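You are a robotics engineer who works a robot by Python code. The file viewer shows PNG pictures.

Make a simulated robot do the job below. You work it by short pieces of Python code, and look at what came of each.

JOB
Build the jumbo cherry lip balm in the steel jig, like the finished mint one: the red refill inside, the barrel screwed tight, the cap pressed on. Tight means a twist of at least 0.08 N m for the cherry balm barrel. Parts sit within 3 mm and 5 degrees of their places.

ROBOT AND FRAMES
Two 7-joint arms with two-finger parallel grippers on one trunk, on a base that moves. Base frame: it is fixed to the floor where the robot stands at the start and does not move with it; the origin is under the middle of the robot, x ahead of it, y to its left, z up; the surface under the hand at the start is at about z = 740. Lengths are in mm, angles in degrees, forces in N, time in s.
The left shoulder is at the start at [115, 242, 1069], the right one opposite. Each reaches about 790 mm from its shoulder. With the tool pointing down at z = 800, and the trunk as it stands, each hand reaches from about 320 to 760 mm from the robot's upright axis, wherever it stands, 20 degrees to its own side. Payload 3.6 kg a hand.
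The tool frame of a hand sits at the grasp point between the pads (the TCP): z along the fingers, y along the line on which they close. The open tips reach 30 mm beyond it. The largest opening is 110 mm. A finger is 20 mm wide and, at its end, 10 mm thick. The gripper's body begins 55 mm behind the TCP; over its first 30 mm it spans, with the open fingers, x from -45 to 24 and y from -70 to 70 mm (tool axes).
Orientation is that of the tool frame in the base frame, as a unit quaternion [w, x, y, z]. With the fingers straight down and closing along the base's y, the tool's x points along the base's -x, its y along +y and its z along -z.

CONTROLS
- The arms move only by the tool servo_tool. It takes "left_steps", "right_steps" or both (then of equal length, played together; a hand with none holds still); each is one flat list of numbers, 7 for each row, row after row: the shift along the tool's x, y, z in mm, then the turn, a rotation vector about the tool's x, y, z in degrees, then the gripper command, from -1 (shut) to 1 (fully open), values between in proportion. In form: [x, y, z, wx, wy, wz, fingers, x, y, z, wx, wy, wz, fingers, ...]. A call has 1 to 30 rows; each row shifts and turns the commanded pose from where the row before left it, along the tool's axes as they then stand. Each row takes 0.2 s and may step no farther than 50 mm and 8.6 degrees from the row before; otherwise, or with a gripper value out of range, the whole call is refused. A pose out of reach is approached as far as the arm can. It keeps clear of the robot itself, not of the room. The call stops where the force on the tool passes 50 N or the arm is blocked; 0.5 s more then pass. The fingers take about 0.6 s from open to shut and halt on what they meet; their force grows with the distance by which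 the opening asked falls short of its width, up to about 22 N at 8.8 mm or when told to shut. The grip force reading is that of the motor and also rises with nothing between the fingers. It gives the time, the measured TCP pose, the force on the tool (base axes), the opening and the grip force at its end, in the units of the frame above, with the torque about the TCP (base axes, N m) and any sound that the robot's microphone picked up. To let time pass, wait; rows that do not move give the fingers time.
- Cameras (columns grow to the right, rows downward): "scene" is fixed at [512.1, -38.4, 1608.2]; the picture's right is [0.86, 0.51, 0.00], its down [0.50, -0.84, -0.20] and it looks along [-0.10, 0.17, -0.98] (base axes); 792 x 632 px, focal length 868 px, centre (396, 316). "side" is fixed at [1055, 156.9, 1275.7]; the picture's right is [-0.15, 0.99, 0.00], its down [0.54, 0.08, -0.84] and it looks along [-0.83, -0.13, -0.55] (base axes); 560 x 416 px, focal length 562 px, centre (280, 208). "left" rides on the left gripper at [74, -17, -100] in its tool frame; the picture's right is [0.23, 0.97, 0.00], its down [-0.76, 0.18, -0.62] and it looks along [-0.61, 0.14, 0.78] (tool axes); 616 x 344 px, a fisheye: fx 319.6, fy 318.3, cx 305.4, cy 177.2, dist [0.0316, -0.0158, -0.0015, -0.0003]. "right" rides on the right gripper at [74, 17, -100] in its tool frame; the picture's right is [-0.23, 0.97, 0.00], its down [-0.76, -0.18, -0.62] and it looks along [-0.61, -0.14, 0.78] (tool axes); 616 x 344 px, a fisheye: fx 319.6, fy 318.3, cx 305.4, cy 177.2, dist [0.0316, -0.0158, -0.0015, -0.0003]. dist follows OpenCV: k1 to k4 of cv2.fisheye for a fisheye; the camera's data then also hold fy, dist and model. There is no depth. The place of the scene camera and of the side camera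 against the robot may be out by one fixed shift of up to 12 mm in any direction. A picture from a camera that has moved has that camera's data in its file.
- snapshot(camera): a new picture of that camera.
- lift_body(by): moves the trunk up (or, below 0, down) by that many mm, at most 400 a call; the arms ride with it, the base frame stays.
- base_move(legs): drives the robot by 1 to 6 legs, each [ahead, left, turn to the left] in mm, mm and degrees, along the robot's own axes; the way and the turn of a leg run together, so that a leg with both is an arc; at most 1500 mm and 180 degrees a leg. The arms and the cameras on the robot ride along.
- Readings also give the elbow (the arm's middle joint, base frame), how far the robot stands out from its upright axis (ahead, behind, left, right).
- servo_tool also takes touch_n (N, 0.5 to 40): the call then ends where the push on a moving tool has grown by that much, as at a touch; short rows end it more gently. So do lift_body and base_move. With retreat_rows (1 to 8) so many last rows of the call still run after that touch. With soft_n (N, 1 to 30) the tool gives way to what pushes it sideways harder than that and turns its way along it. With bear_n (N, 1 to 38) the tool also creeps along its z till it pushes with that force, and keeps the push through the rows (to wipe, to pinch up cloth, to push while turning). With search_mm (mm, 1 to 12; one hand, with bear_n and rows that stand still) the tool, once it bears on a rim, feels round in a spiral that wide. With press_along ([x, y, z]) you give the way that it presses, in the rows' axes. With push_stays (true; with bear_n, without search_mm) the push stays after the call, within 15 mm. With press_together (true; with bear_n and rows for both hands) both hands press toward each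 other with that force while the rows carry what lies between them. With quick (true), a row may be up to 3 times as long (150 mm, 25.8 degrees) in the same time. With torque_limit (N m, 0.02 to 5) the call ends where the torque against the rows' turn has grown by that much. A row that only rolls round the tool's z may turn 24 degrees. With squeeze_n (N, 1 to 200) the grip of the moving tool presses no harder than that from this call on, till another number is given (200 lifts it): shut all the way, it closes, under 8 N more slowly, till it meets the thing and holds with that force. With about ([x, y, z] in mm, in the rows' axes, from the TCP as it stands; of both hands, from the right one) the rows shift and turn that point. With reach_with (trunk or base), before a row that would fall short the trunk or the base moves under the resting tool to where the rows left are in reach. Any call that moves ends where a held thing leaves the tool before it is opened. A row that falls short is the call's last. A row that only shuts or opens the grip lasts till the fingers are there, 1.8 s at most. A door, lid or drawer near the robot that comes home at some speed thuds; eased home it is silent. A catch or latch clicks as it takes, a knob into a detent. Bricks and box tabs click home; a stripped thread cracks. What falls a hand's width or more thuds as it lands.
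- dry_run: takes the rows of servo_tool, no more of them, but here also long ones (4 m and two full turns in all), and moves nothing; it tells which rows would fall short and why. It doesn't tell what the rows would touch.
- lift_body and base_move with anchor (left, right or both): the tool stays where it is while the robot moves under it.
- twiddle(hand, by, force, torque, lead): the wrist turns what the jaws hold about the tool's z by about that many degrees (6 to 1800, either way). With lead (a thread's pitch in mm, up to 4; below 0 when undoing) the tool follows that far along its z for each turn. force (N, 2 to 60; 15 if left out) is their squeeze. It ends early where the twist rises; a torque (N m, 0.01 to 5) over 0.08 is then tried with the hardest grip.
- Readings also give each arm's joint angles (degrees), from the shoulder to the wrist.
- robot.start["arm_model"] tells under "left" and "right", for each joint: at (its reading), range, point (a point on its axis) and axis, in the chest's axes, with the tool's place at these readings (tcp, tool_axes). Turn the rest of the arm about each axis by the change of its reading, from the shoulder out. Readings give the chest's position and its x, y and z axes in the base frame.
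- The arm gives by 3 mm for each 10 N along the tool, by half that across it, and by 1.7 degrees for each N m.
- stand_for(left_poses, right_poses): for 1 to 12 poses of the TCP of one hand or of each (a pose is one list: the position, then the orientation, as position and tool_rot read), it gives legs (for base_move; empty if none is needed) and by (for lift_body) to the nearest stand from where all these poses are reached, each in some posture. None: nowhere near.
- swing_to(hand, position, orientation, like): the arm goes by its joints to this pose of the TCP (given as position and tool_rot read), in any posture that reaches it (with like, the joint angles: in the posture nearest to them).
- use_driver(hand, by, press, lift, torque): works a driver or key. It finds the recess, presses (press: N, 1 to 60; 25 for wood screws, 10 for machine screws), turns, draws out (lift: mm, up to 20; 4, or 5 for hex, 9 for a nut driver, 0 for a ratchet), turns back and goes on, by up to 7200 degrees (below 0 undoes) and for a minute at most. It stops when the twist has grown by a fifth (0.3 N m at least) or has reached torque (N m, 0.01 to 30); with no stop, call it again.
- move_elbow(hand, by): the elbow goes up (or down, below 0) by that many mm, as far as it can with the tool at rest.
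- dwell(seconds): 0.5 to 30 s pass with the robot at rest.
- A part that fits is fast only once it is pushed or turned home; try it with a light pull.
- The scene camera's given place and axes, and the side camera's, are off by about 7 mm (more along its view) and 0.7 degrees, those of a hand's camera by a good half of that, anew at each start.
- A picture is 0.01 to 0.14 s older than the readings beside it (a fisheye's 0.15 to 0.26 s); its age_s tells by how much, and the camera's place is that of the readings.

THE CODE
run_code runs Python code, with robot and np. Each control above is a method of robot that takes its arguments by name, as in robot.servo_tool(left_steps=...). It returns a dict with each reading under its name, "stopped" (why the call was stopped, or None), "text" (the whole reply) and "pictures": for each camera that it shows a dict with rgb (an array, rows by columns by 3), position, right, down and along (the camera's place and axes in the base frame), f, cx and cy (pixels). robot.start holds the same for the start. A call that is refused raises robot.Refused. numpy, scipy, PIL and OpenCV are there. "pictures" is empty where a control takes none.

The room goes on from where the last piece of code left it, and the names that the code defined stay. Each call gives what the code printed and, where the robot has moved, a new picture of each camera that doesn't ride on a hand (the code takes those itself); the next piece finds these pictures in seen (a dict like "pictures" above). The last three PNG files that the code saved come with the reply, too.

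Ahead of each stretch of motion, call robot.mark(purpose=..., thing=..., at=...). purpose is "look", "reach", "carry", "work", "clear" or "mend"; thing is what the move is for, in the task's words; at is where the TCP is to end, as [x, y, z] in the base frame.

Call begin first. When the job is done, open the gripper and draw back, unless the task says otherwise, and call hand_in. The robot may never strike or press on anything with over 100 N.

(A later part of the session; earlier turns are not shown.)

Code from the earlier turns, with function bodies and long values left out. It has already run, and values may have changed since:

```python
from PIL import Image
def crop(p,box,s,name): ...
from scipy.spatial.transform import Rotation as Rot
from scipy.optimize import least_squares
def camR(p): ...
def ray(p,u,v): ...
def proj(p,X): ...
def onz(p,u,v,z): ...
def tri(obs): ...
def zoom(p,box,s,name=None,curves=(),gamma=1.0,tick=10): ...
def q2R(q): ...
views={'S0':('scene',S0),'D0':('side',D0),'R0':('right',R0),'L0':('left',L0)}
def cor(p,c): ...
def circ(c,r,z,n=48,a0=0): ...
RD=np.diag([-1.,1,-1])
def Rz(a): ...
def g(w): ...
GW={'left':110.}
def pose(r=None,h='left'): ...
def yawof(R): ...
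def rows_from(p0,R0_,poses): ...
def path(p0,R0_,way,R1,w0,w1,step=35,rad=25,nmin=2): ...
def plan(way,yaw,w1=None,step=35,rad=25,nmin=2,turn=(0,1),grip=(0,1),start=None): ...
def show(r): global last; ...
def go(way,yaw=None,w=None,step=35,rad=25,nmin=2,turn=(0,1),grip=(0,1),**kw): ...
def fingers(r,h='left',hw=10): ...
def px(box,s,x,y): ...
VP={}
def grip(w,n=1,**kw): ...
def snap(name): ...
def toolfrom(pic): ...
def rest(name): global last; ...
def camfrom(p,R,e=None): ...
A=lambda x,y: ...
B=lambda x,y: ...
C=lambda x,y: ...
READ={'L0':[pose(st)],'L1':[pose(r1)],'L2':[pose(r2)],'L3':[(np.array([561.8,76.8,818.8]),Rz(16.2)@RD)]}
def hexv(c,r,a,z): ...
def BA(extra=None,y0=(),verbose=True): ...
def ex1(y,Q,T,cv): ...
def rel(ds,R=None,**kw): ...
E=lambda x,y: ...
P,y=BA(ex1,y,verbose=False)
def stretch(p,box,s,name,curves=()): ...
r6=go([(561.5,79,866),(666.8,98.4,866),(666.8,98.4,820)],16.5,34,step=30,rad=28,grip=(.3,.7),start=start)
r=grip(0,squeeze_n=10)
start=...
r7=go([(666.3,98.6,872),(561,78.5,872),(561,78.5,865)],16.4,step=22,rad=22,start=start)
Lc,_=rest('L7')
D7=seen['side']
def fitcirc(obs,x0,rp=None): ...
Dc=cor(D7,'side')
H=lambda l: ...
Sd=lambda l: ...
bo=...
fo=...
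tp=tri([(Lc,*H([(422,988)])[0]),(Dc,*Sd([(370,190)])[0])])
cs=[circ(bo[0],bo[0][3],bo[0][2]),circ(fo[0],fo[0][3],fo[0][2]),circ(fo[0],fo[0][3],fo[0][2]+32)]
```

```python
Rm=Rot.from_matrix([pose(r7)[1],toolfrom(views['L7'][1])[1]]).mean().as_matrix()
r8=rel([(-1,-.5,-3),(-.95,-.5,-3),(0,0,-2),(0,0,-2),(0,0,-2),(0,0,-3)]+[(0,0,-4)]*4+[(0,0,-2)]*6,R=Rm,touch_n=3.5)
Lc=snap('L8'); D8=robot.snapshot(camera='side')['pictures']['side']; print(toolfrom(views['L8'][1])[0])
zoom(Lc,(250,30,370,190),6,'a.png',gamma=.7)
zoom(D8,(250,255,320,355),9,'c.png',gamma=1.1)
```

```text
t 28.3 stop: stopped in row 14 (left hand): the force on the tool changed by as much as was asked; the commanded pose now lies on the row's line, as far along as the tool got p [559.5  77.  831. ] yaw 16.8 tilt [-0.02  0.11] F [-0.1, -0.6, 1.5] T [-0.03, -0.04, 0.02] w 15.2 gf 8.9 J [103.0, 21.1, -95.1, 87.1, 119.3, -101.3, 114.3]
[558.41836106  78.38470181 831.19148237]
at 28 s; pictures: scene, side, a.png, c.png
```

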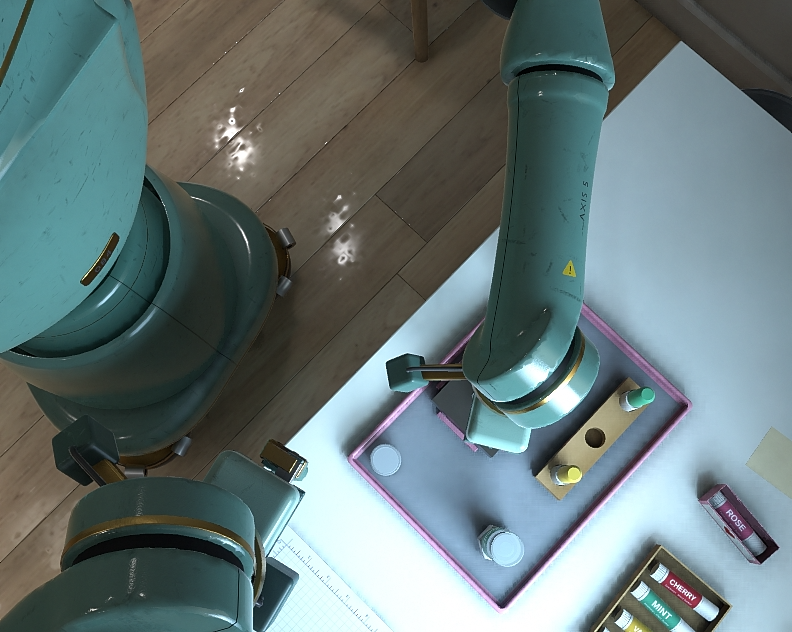

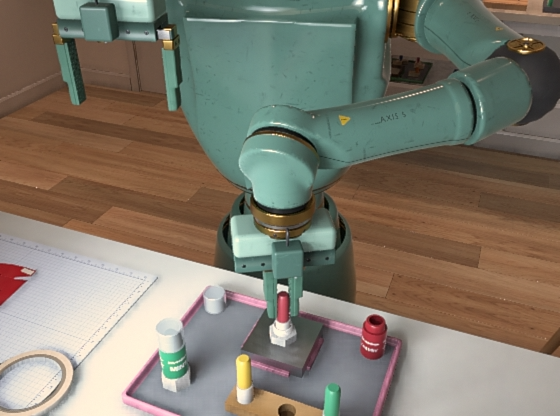

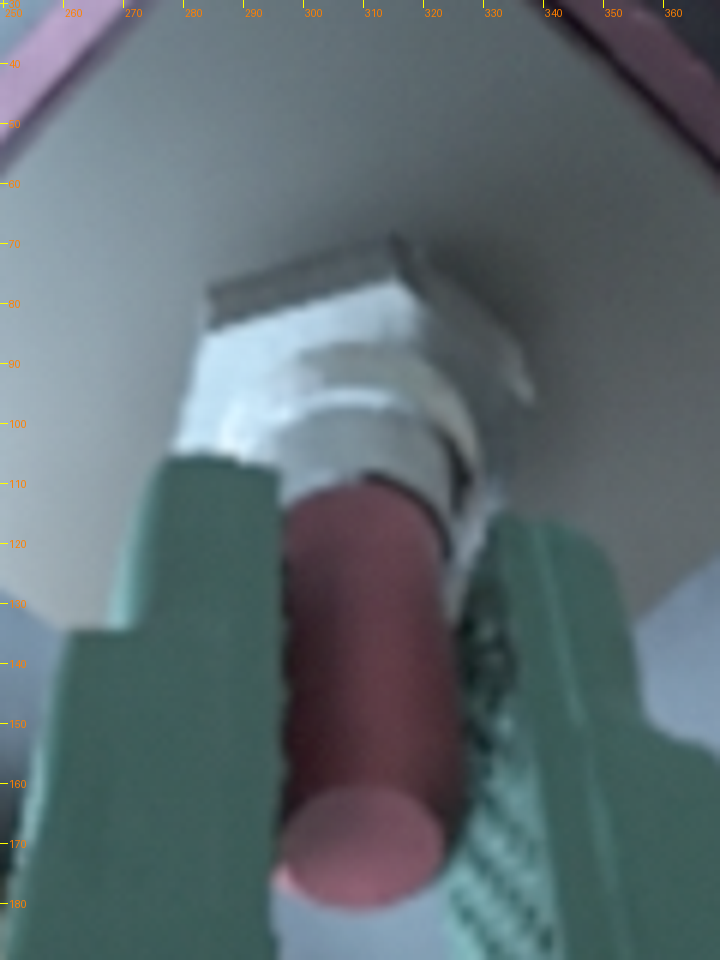

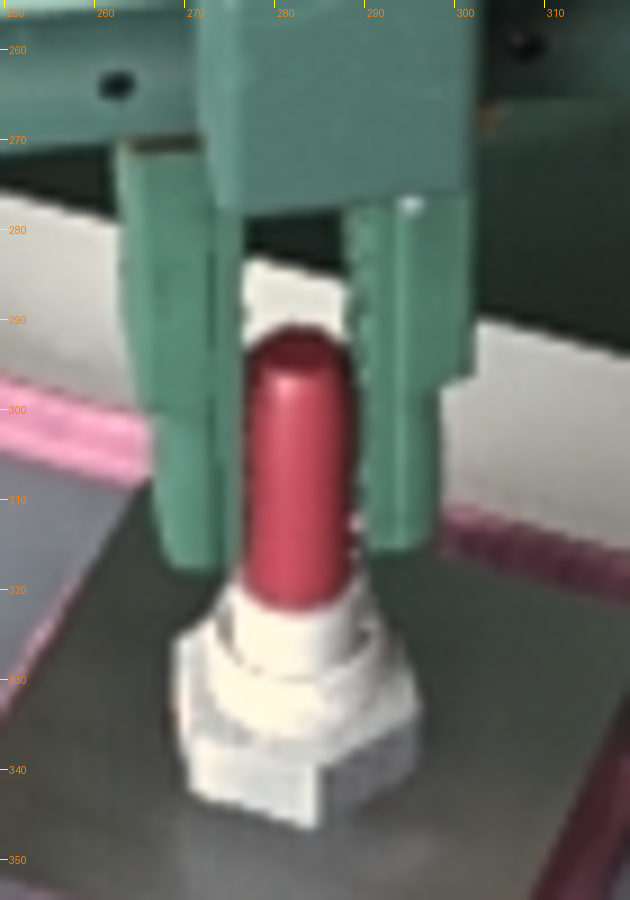

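```python
b=P['base']
for d in (20,22,24,26,28):
    uv=proj(VP['L1'],circ(b,9.4,b[2]-d)); print(d,uv[:,1].max().round(1),'seen',px((210,10),5.5,535,502)[1])
b=P['barrel']
cs=[circ(b,8,b[2]),circ(b,11.5,b[2]),circ(b,12.3,b[2]-2),circ(b,12.3,783),circ(b,15,783),circ(b,15,744)]
i1=zoom(VP['L2'],(400,0,540,110),6,None,cs,gamma=.7); i2=zoom(VP['L3'],(410,120,510,230),6,None,cs,gamma=.7)
im=Image.new('RGB',(i1.width+i2.width,i1.height)); im.paste(i1,(0,0)); im.paste(i2,(i1.width,0)); im.save('a.png')
m=P['mint']
zoom(VP['L3'],(10,75,150,225),7,'b.png',[circ(m,15,m[2]),circ(m,15,805),circ(m,15,765)],gamma=1.2)
```

```text
20 103.9 seen 100.77272727272727
22 102.5 seen 100.77272727272727
24 101.1 seen 100.77272727272727
26 99.8 seen 100.77272727272727
28 98.5 seen 100.77272727272727
at 28 s; pictures: a.png, b.png
```

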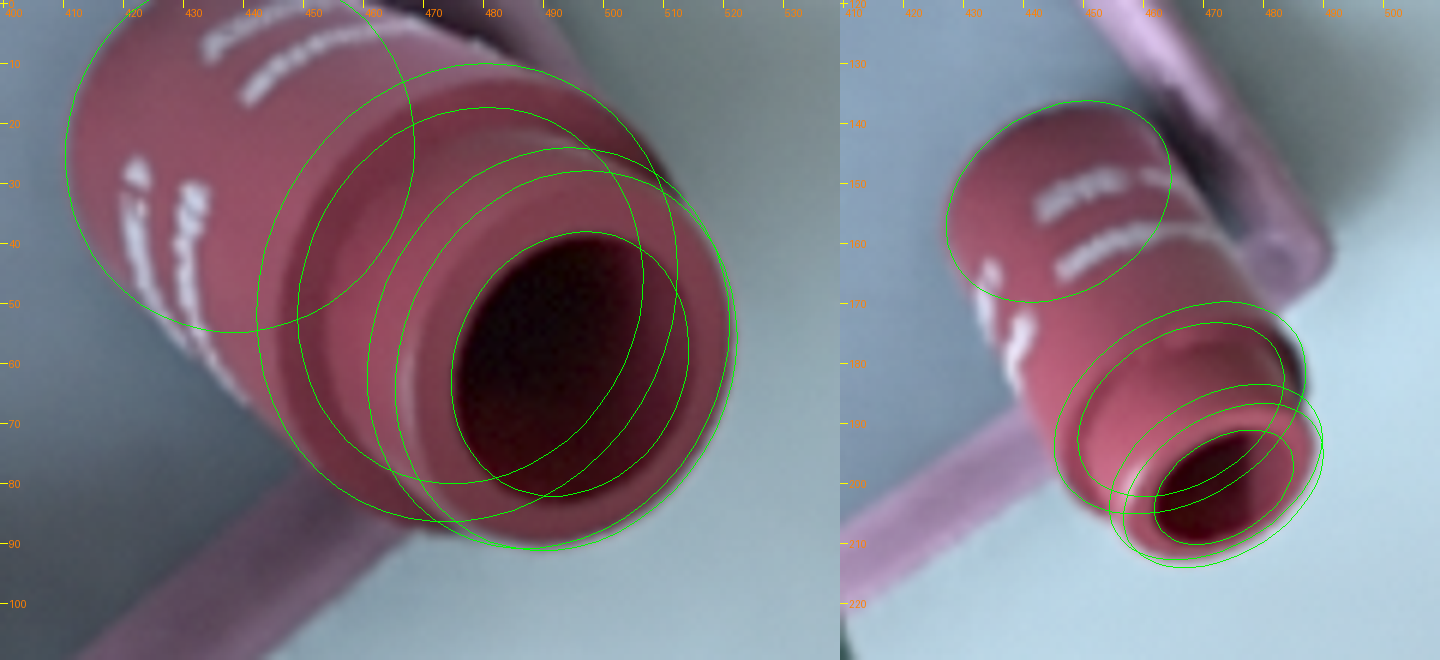

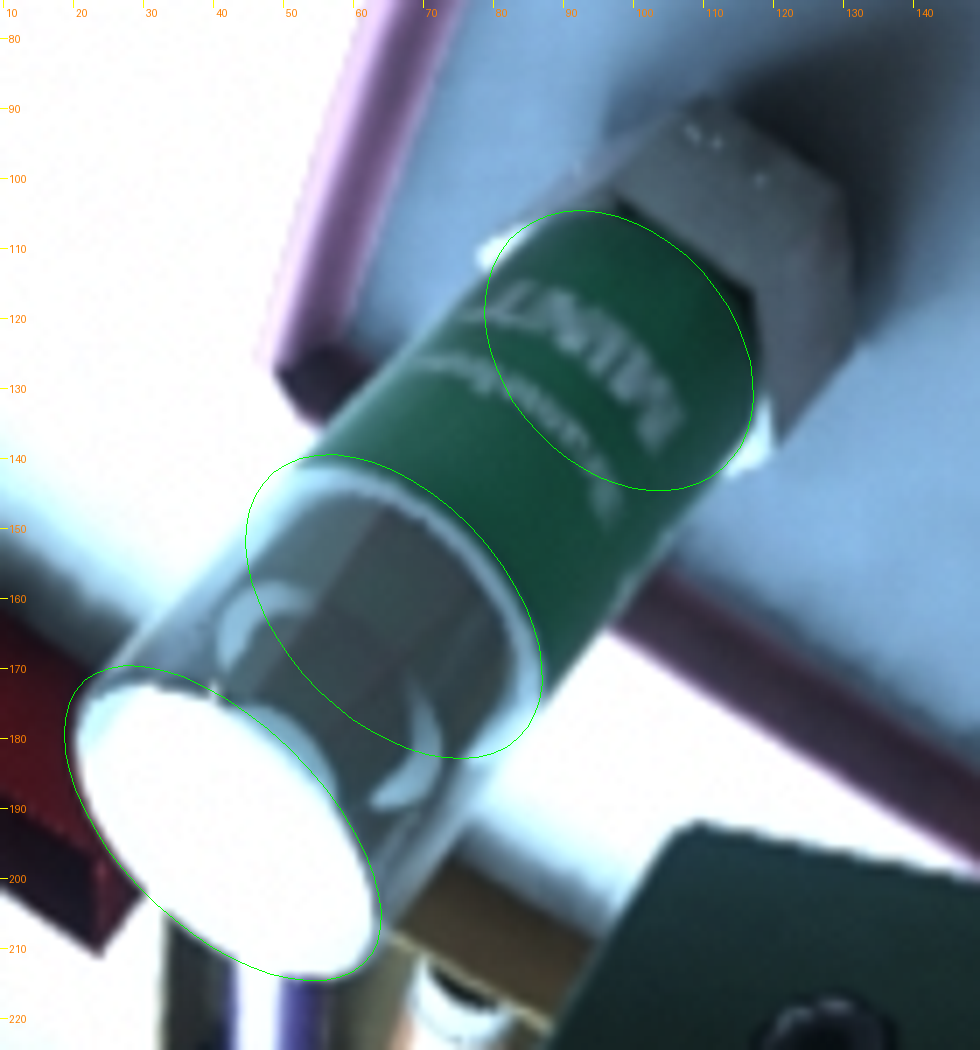

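```python
def est(*ps):
    return np.mean([p for p,R in ps],0),Rot.from_matrix([R for p,R in ps]).mean().as_matrix()
robot.mark(purpose='clear',thing='red refill',at=[559.5,77.5,872])
r=grip(32,2)
start=est(pose(r8),pose(r),toolfrom(views['L8'][1]))
robot.mark(purpose='reach',thing='cherry barrel',at=[553,189.6,794])
r9=go([(start[0][0],start[0][1],882),(553,189.6,858),(553,189.6,794)],55,48,step=30,rad=25,turn=(.15,.8),grip=(.1,.6),start=start)
```

```text
t 28.9 stop: None p [558.4  78.8 831.5] yaw 16.7 tilt [-0.02  0.11] F [-0.8, -0.8, -0.2] T [-0.01, -0.02, 0.01] w 32.1 gf 0.0 J [103.0, 21.2, -95.2, 87.2, 119.3, -101.2, 114.3]
t 31.3 stop: None p [552.2 187.4 793.1] yaw 55.0 tilt [-0.2  -0.11] F [0.8, -0.3, -0.3] T [0.0, -0.02, -0.02] w 48.0 gf 0.2 J [103.0, 37.4, -102.1, 94.6, 114.4, -91.6, 139.9]
at 31 s; pictures: scene, side
```

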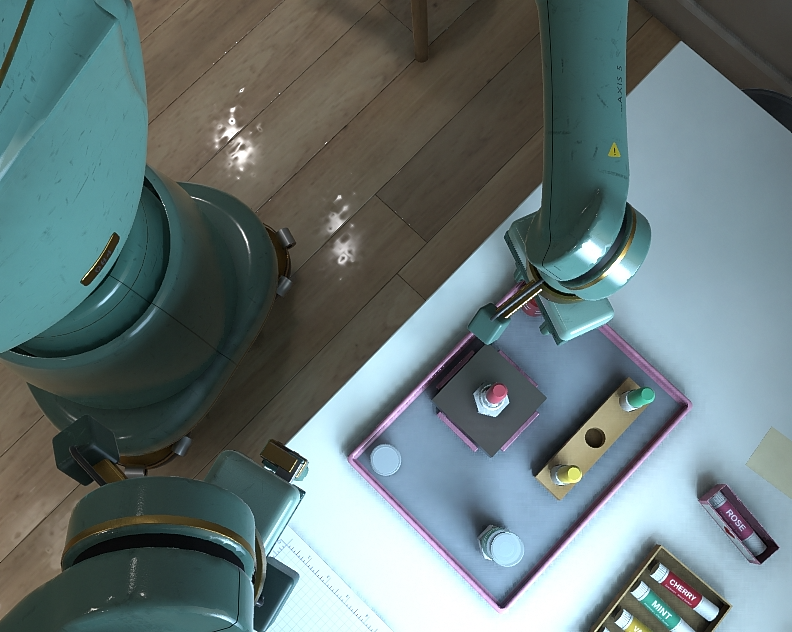

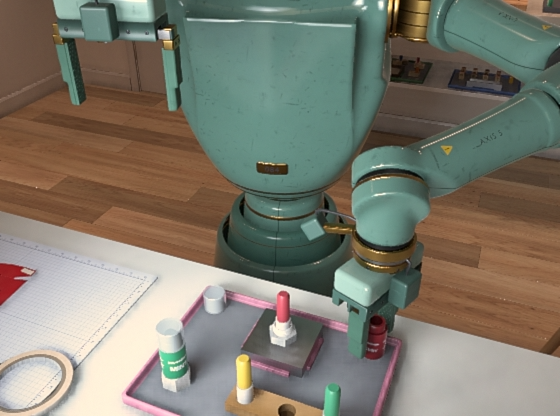

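```python
Lc,_=rest('L9'); READ['L9']=[pose(r9)]; S9=seen['scene']; D9=seen['side']
c0=camfrom(np.zeros(3),RD); c0['rgb']=Lc['rgb']
zoom(c0,(200,40,430,240),5,'a.png',[circ((0,0),8,1.5),circ((0,0),14.8,-10),circ((0,0),14.8,-50)],gamma=.7)
zoom(Lc,(0,0,616,344),2.4,'b.png',[P[k][None] for k in P],tick=50,gamma=.8)
zoom(cor(D9,'side'),(250,270,320,355),9,'c.png',[circ((561.3,78.5),5.3,831.5),circ((561.3,78.5),7.5,792)],gamma=1.1)
```

```text
rest [553.36 188.56 793.92] yaw 54.97 tilt [-0.3   0.06]
at 31 s; pictures: a.png, b.png, c.png
```

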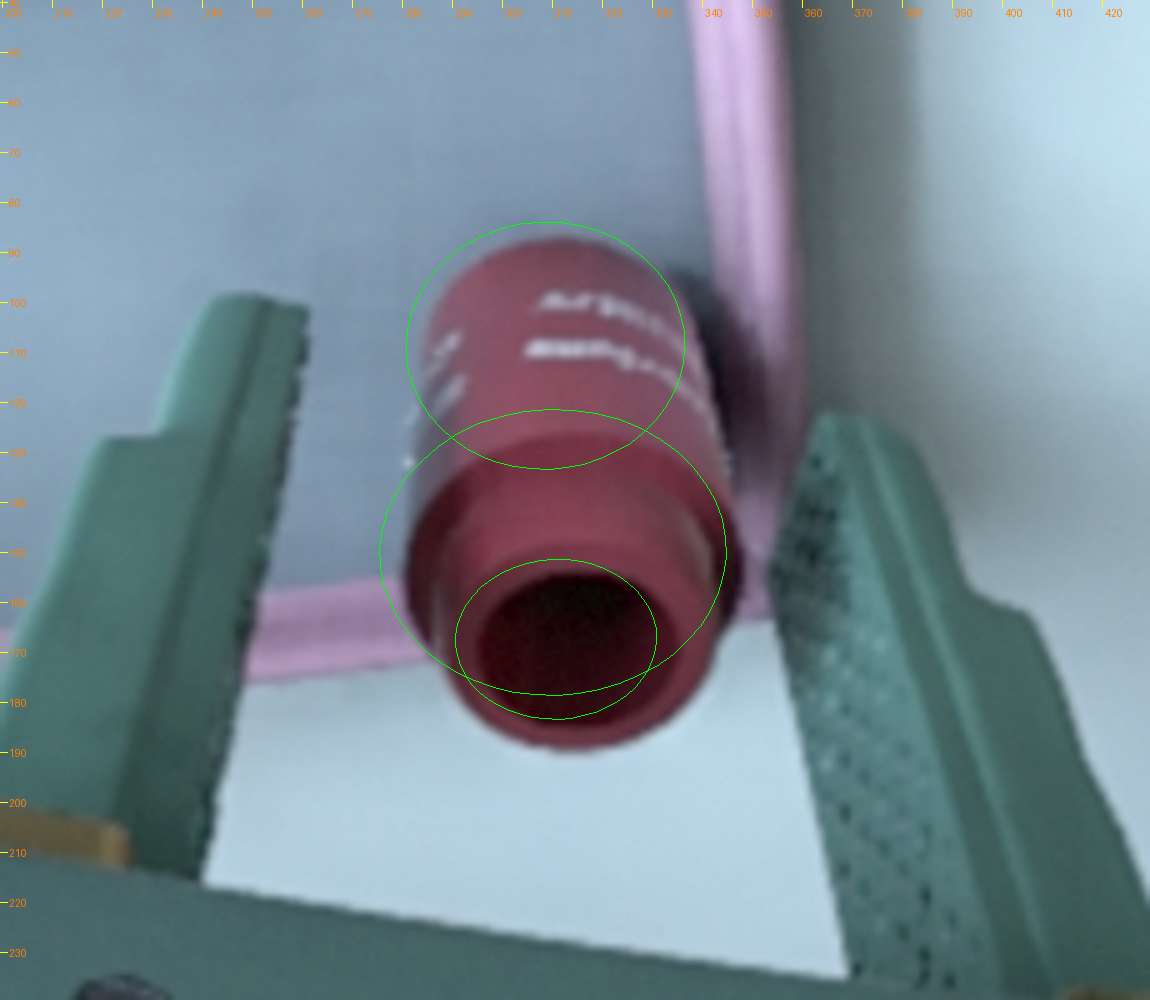

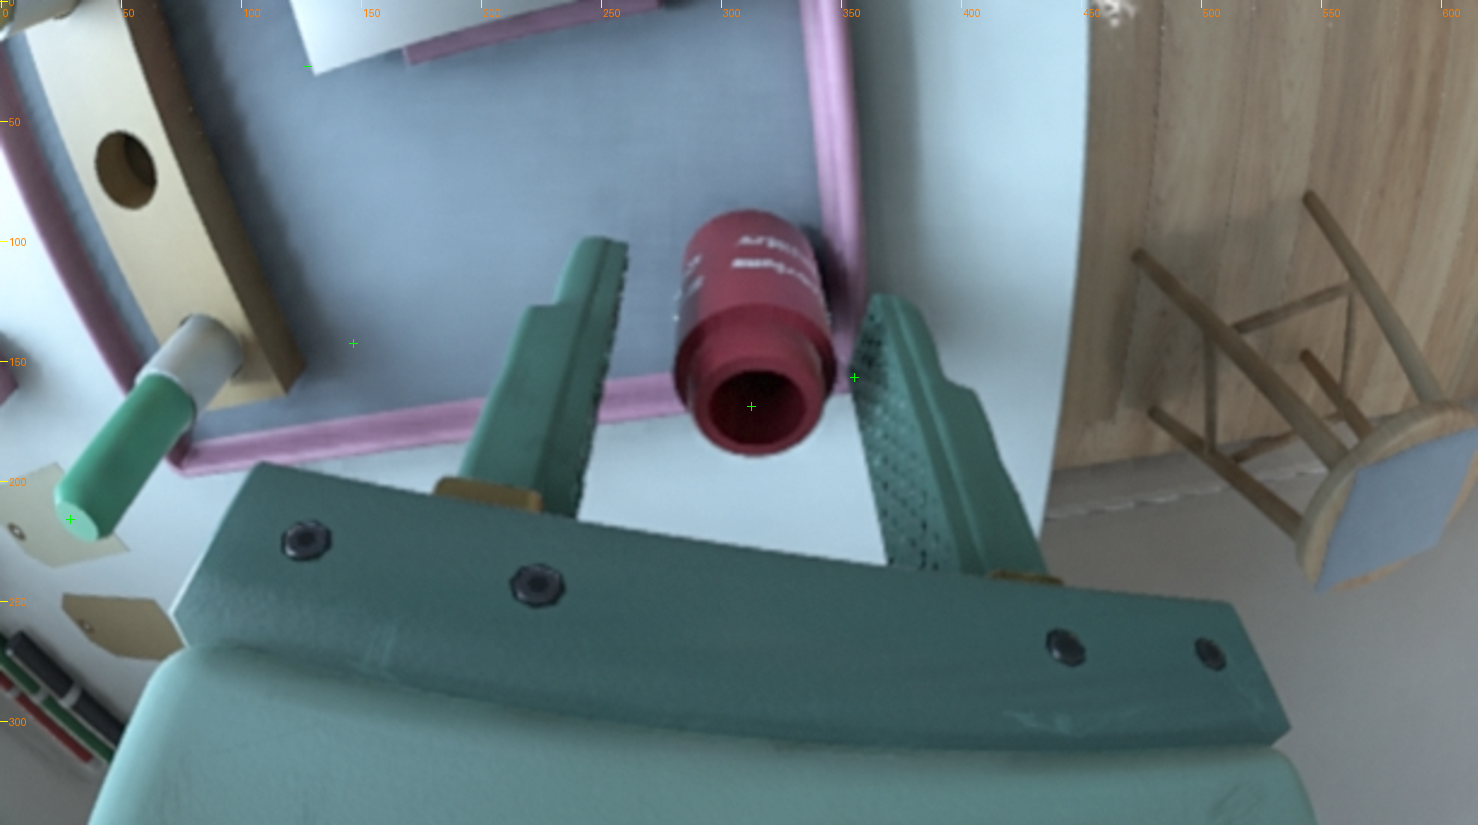

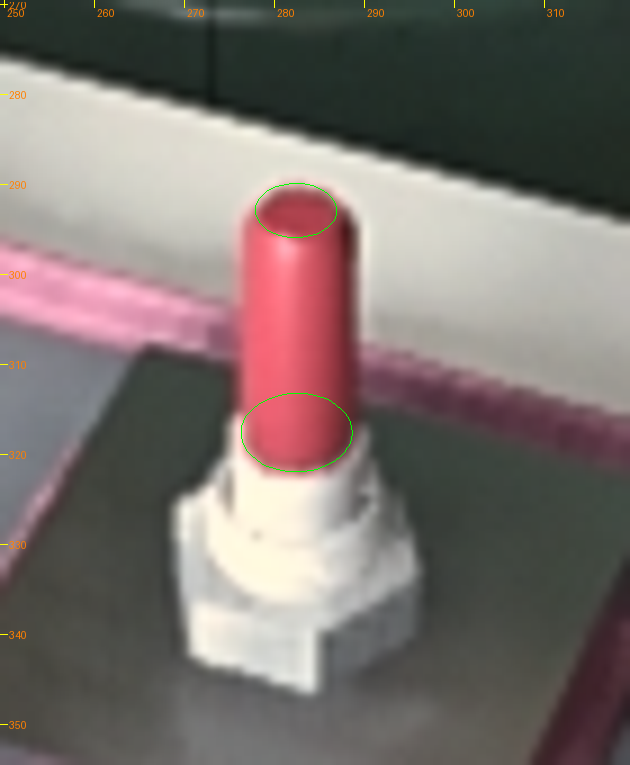

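```python
GW['left']=0
r=show(robot.servo_tool(left_steps=[-.8,1.6,0,0,0,0,g(40), 0,0,0,0,0,0,-1],squeeze_n=20))
assert 26<r['left_grip_width']<32
p,R=est(pose(r9),toolfrom(views['L9'][1])); start=est((p+R@[-.8,1.6,0],R),(p+R@[-.8,1.6,0],R),pose(r))
robot.mark(purpose='carry',thing='cherry barrel over the refill onto the base',at=[561.3,78.5,827])
r10=go([(start[0][0],start[0][1],850),(556,150,900),(561.3,78.5,900),(561.3,78.5,890)],55,step=25,rad=25,start=start)
```

```text
t 32.1 stop: None p [551.4 188.8 793.3] yaw 55.0 tilt [-0.26 -0.  ] F [0.2, 1.1, 0.2] T [-0.01, -0.01, 0.0] w 28.8 gf 22.0 J [103.0, 37.8, -102.1, 94.9, 114.3, -91.7, 139.9]
t 34.7 stop: None p [562.4  79.4 889.5] yaw 55.0 tilt [ 0.31 -0.1 ] F [0.7, -0.5, -0.3] T [0.0, -0.03, -0.04] w 28.8 gf 22.0 J [114.8, 21.1, -101.1, 87.5, 129.4, -99.2, 150.5]
at 35 s; pictures: scene, side
```

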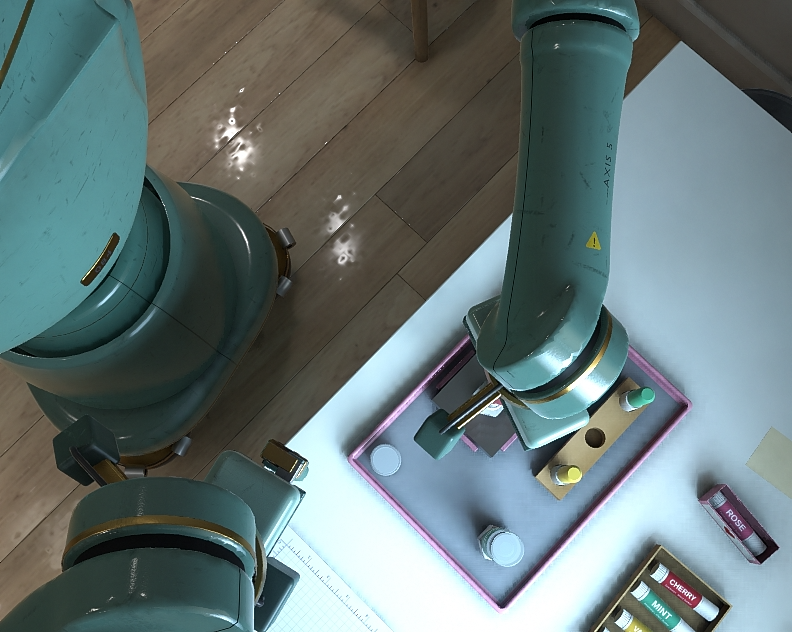

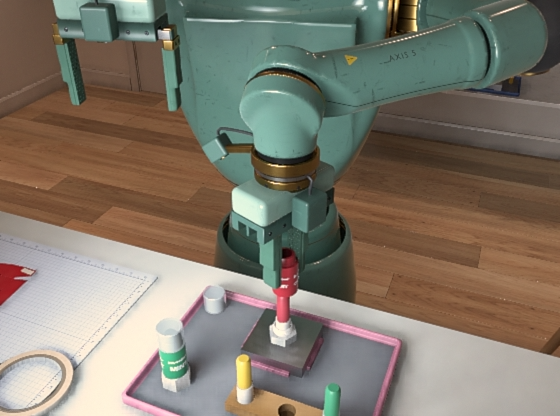

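```python
Lc,_=rest('L10'); READ['L10']=[pose(r10)]; D10=seen['side']
zoom(Lc,(250,20,370,200),6,'a.png',gamma=.8)
zoom(Lc,(0,0,616,344),2.4,'b.png',tick=50,gamma=.8)
zoom(D10,(245,240,325,355),10,'c.png',gamma=.8)
```

```text
rest [561.51  80.57 889.85] yaw 55.10 tilt [ 0.27 -0.15]
at 35 s; pictures: a.png, b.png, c.png
```

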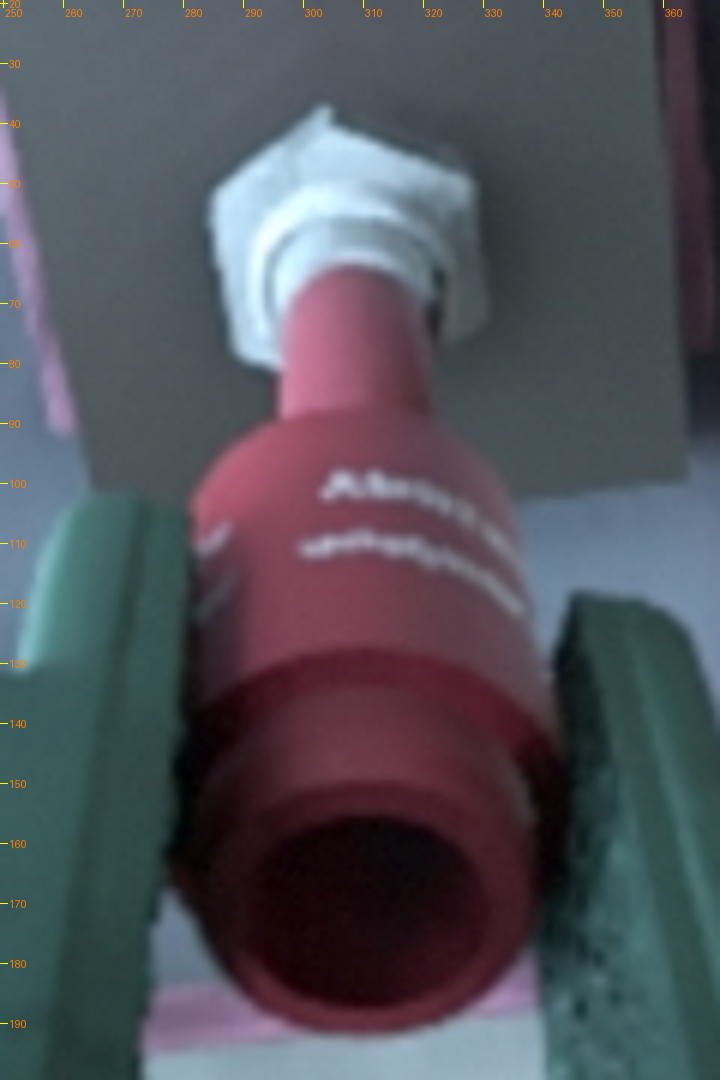

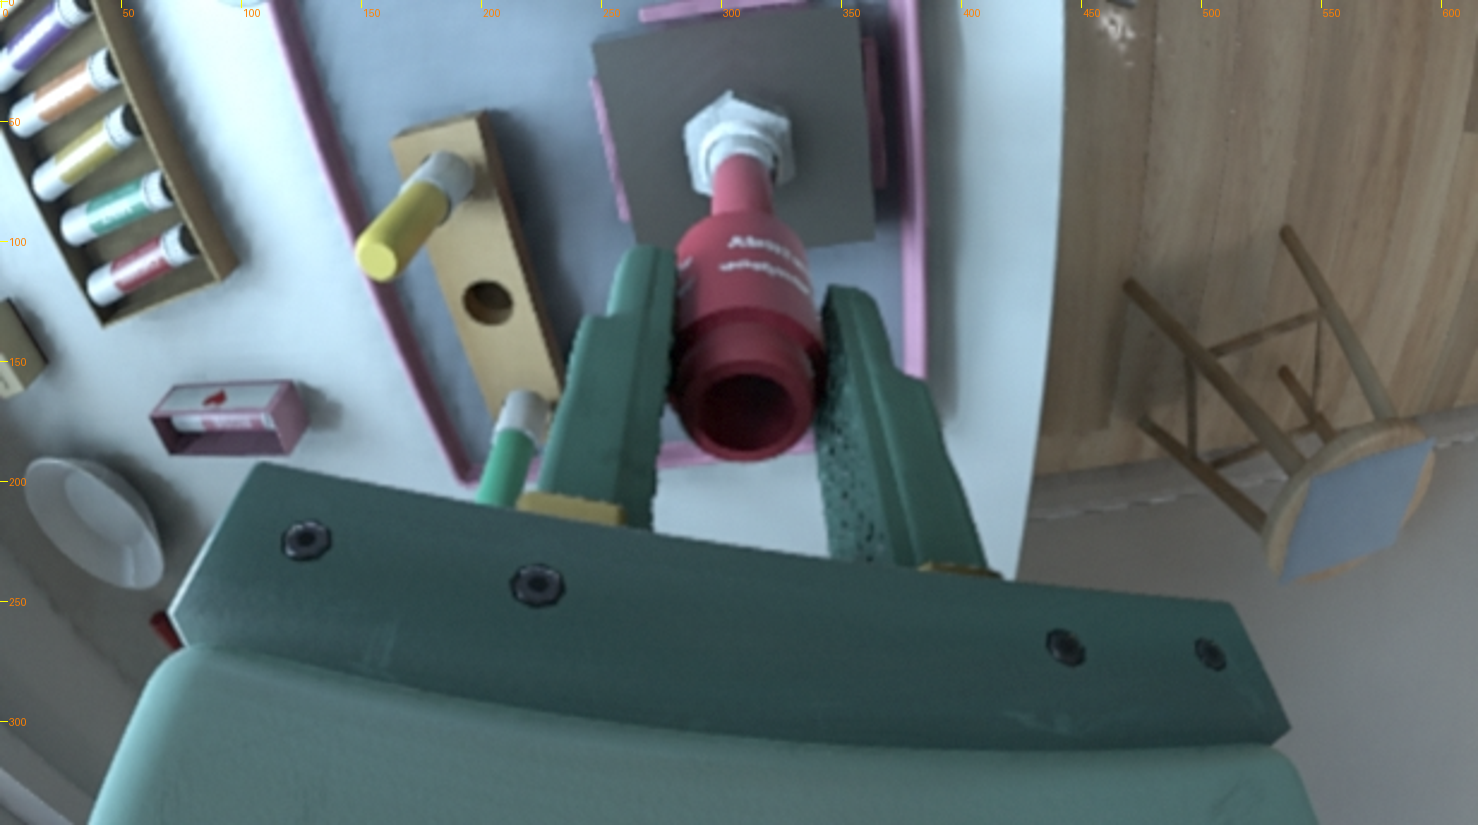

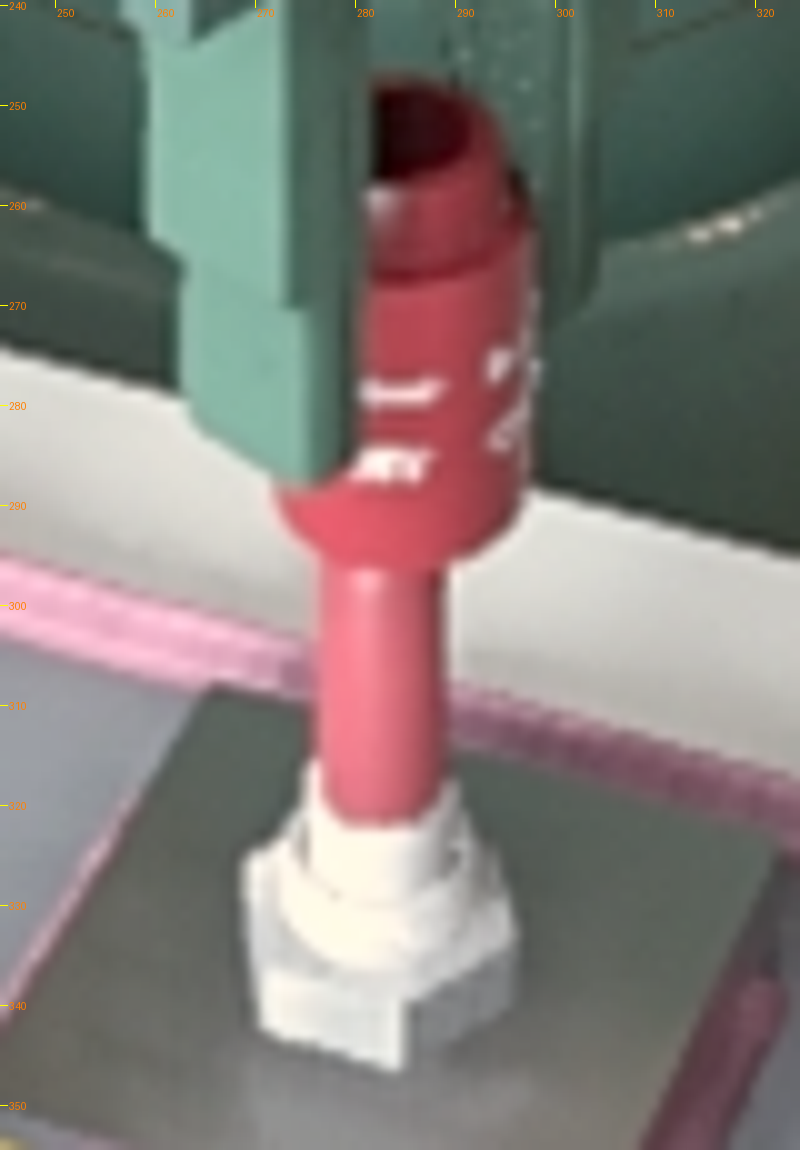

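```python
Dc=cor(D10,'side')
H=lambda l:[px((250,20),6,*q) for q in l]; Sd=lambda l:[px((245,240),10,*q) for q in l]
hb=H([(197,497),(225,455),(275,422),(350,407),(430,418),(475,447),(505,485)])
bb=fitcirc([(Lc,hb),(Dc,Sd([(276,500),(290,535),(320,556),(395,569),(450,563),(495,542),(522,510)]))],[561,78,840,14.5],(14.5,3))
sk=fitcirc([(Lc,H([(286,330),(300,290),(325,270),(355,264),(390,273),(415,300)])),(Dc,Sd([(322,790),(340,818),(380,828),(420,820),(440,795)]))],[561,78,792,7.5],(7.5,3))
tp=tri([(Lc,*H([(368,912)])[0]),(Dc,*Sd([(400,132)])[0])])
print(bb,sk,tp,bb[0]-sk[0])
p,R=toolfrom(views['L10'][1]); print('in tool',(bb[0][:3]-p)@R,(tp[0]-p)@R)
for k,q in(('jB',(592,44)),('jT',(874,240))): print(k,onz(Lc,*B(*q),P[k][2])-P[k])
cs=[circ(bb[0],bb[0][3],bb[0][2]),circ(sk[0],sk[0][3],sk[0][2]),circ(sk[0],7.5,818),circ(sk[0],17.5,sk[0][2]-20,6,16.5)]
zoom(Lc,(270,25,345,135),9,'a.png',cs,gamma=1); zoom(Dc,(260,270,305,350),12,'c.png',cs,gamma=1.3)
zoom(cor(S9,'scene'),(465,372,520,425),14,'b.png',[circ((561.3,78.5),5.3,831.5),circ((561.3,78.5),17.5,772,6,16.5)],gamma=1.3)
```

```text
(array([562.43068279,  81.23992964, 839.92094417,  14.53772272]), np.float64(0.7120596965931352)) (array([560.61969974,  78.71903106, 790.53351758,   7.45848792]), np.float64(0.23503582283886892)) (array([562.06883344,  81.46673754, 891.86863688]), [array([-0.6, -0.7]), array([ 0.3, -0.1])]) [ 1.81098306  2.52089858 49.38742659  7.0792348 ]
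in tool [-1.05123365 -0.1002755  49.93025018] [-1.05875748  0.04593337 -2.01899161]
jB [-0.60050833  0.69018375  0.        ]
jT [-0.60509082 -1.10777198  0.        ]
at 35 s; pictures: a.png, c.png, b.png
```

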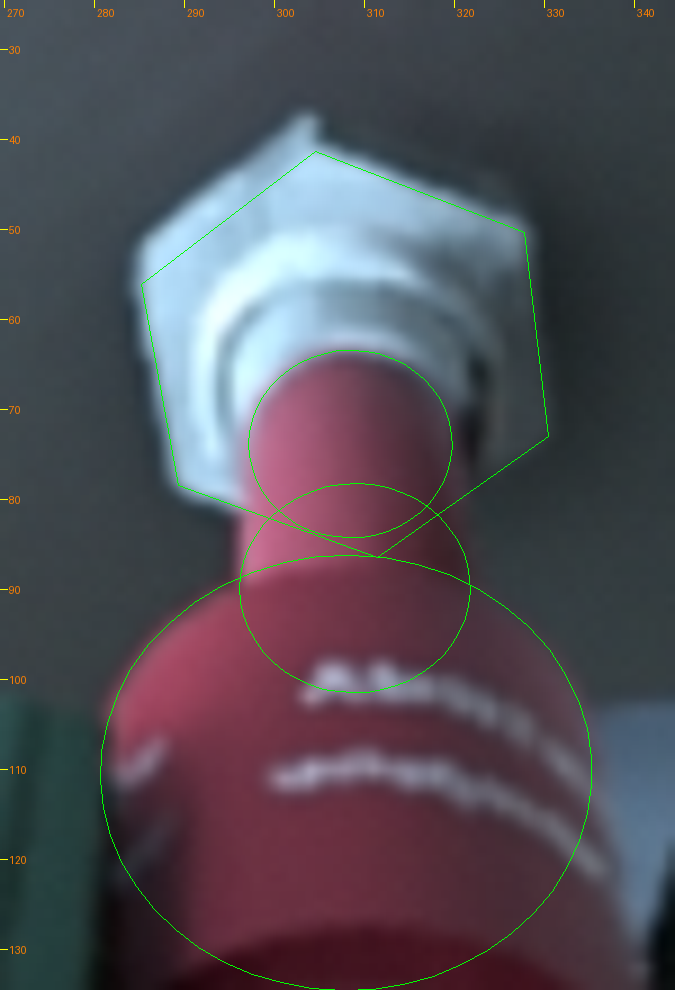

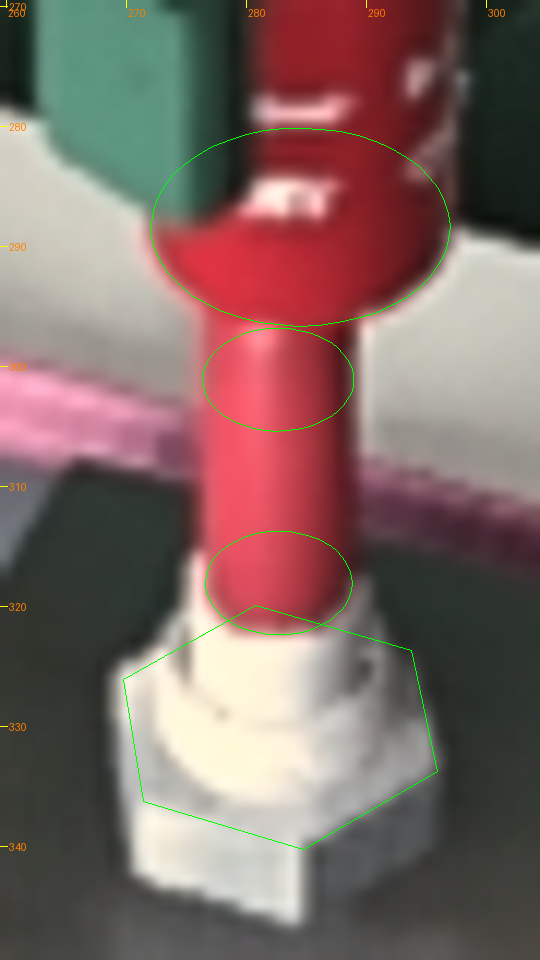

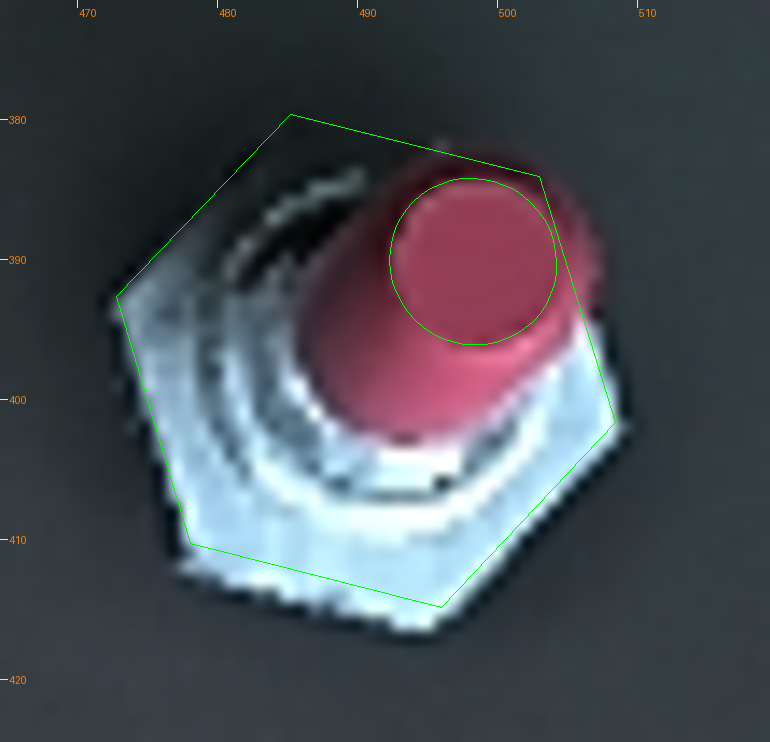

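```python
p=toolfrom(views['L10'][1])[0]; R=est(pose(r10),toolfrom(views['L10'][1]))[1]
Rt=Rz(yawof(R))@RD; tgt=p+[-1.35,-2.9,0]
zs=[-4,-9,-14,-19,-24,-29,-34,-38,-42,-46,-49,-52,-55,-57,-59,-61,-63,-65,-67,-69,-71]
ps=[(p+[-.8,-1.7,-1.5],Rt,0)]+[(tgt+[0,0,z],Rt,0) for z in zs]
r11=show(robot.servo_tool(left_steps=rows_from(p,R,ps),touch_n=4))
Lc=snap('L11'); D11=robot.snapshot(camera='side')['pictures']['side']; print(toolfrom(views['L11'][1])[0])
zoom(Lc,(250,20,370,200),5,'a.png',gamma=.8)
zoom(D11,(245,260,325,355),10,'c.png',gamma=.9)
```

```text
t 39.3 stop: stopped in row 20 (left hand): the force on the tool changed by as much as was asked; the commanded pose now lies on the row's line, as far along as the tool got p [559.8  77.5 826.9] yaw 54.9 tilt [-0.06  0.36] F [0.1, 0.2, -0.9] T [0.0, 0.0, 0.03] w 28.8 gf 21.6 J [106.8, 20.1, -101.5, 86.3, 120.6, -95.0, 149.5]
[559.68122164  77.93986923 827.30272092]
at 39 s; pictures: scene, side, a.png, c.png
```

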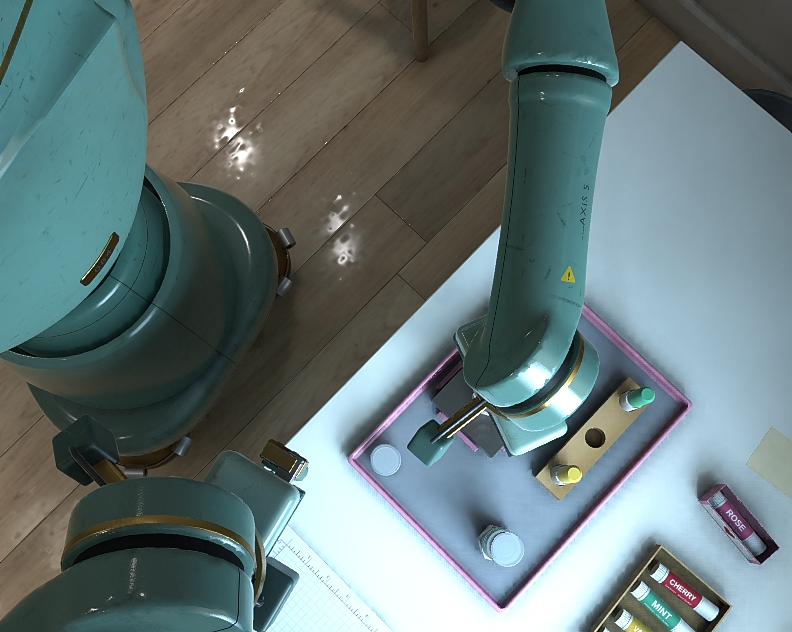

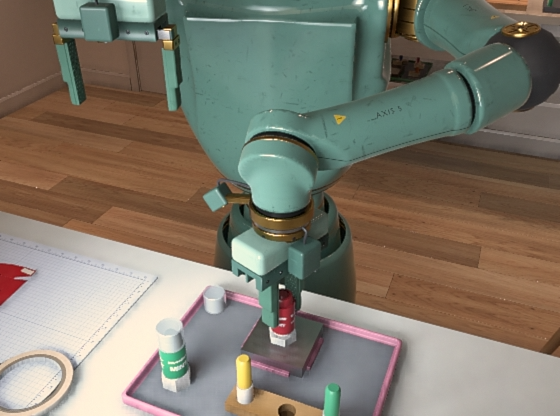

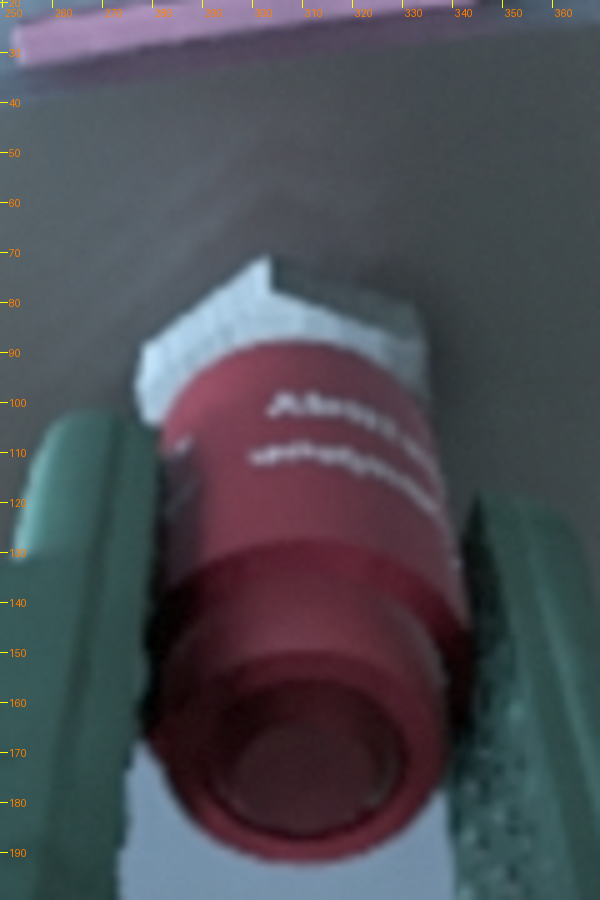

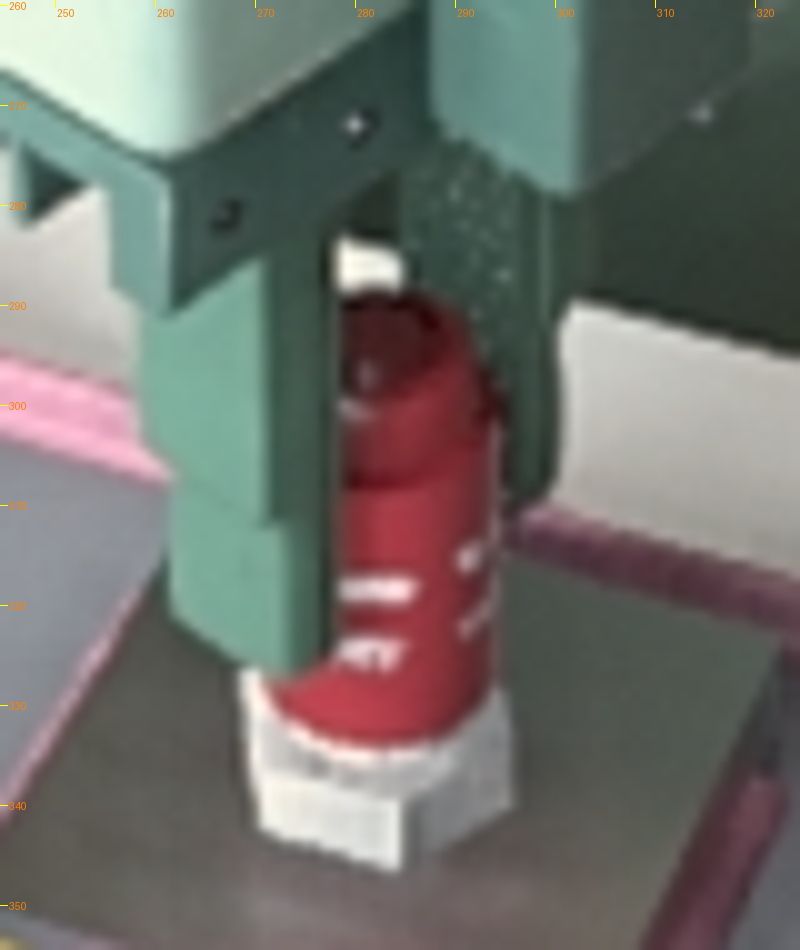

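```python
print([l for l in r11['text'].split('\n') if 'allow' in l or 'sound' in l or 'click' in l])
print(robot.dry_run(left_steps=[0,0,0,0,0,15,-1]*20)['text'])
```

```text
["left joints allow a turn about the tool's z of: [350.0, -50.0]"]
every row is in reach
at 39 s; pictures: scene, side
```

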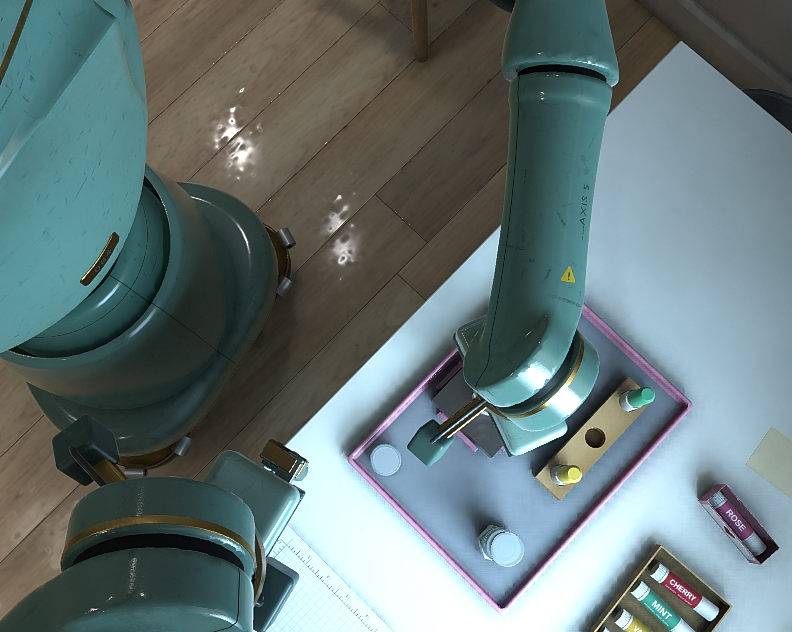

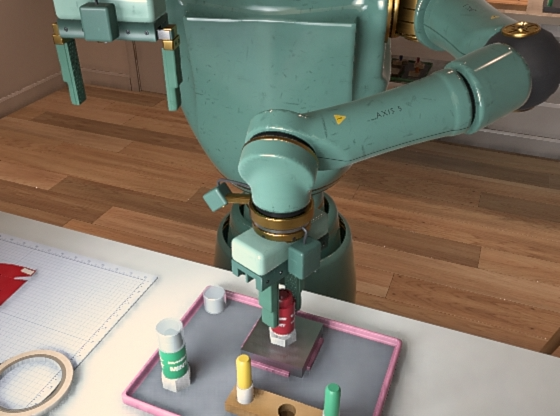

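```python
robot.mark(purpose='work',thing='screw the cherry barrel tight',at=[560.5,78.3,822])
r12=show(robot.servo_tool(left_steps=[0,0,0,0,0,10,-1]*30,bear_n=3,torque_limit=.1,about=[-1.0,0,0],squeeze_n=14))
print(r12['text'])
Lc=snap('L12'); D12=robot.snapshot(camera='side')['pictures']['side']; print(toolfrom(views['L12'][1])[0])
zoom(Lc,(250,20,370,200),5,'a.png',gamma=.8)
zoom(D12,(245,260,325,355),10,'c.png',gamma=.9)
```

```text
t 45.8 stop: None p [561.4  76.4 827.1] yaw 114.7 tilt [-0.13  0.22] F [0.7, 0.8, 2.0] T [0.0, -0.09, 0.02] w 28.8 gf 13.9 J [78.9, 16.0, -61.4, 86.0, 113.3, -136.6, -134.4]
clock: 45.8
left_position: [561.4, 76.4, 827.1]
left_tool_rot: [-0.001, 0.842, -0.539, -0.002]
left_force: [0.7, 0.8, 2.0]
left_ft_torque: [0.0, -0.09, 0.02]
left_grip_width: 28.8
left_grasp_force: 13.9
left_joint angles: [78.9, 16.0, -61.4, 86.0, 113.3, -136.6, -134.4]
left_elbow: [397.4, 302.0, 944.9]
right_position: [457.7, -127.4, 1046.0]
right_tool_rot: [-0.001, 0.0, 1.0, 0.001]
right_force: [-0.6, -0.4, 0.5]
right_ft_torque: [-0.01, -0.02, -0.03]
right_grip_width: 110.2
right_grasp_force: 0.1
right_joint angles: [138.2, 34.5, -98.5, 108.8, -97.6, 111.7, -143.8]
right_elbow: [344.1, -395.0, 1216.1]
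left joints allow a turn about the tool's z of: [50.0, -350.0]
trunk travel left (down, up): [-188.0, 575.0]
robot x, y, heading: [0.8, 1.1, 0.0]
stands out: [632.0, 270.0, 377.0, 458.0]
chest position: [95.6, 0.9, 1075.4]
chest axes: [[0.964, 0.0, -0.2657], [0.0, 1.0, 0.0], [0.2657, 0.0, 0.964]]
[560.9190522   78.10658173 825.78907444]
at 46 s; pictures: scene, side, a.png, c.png
```

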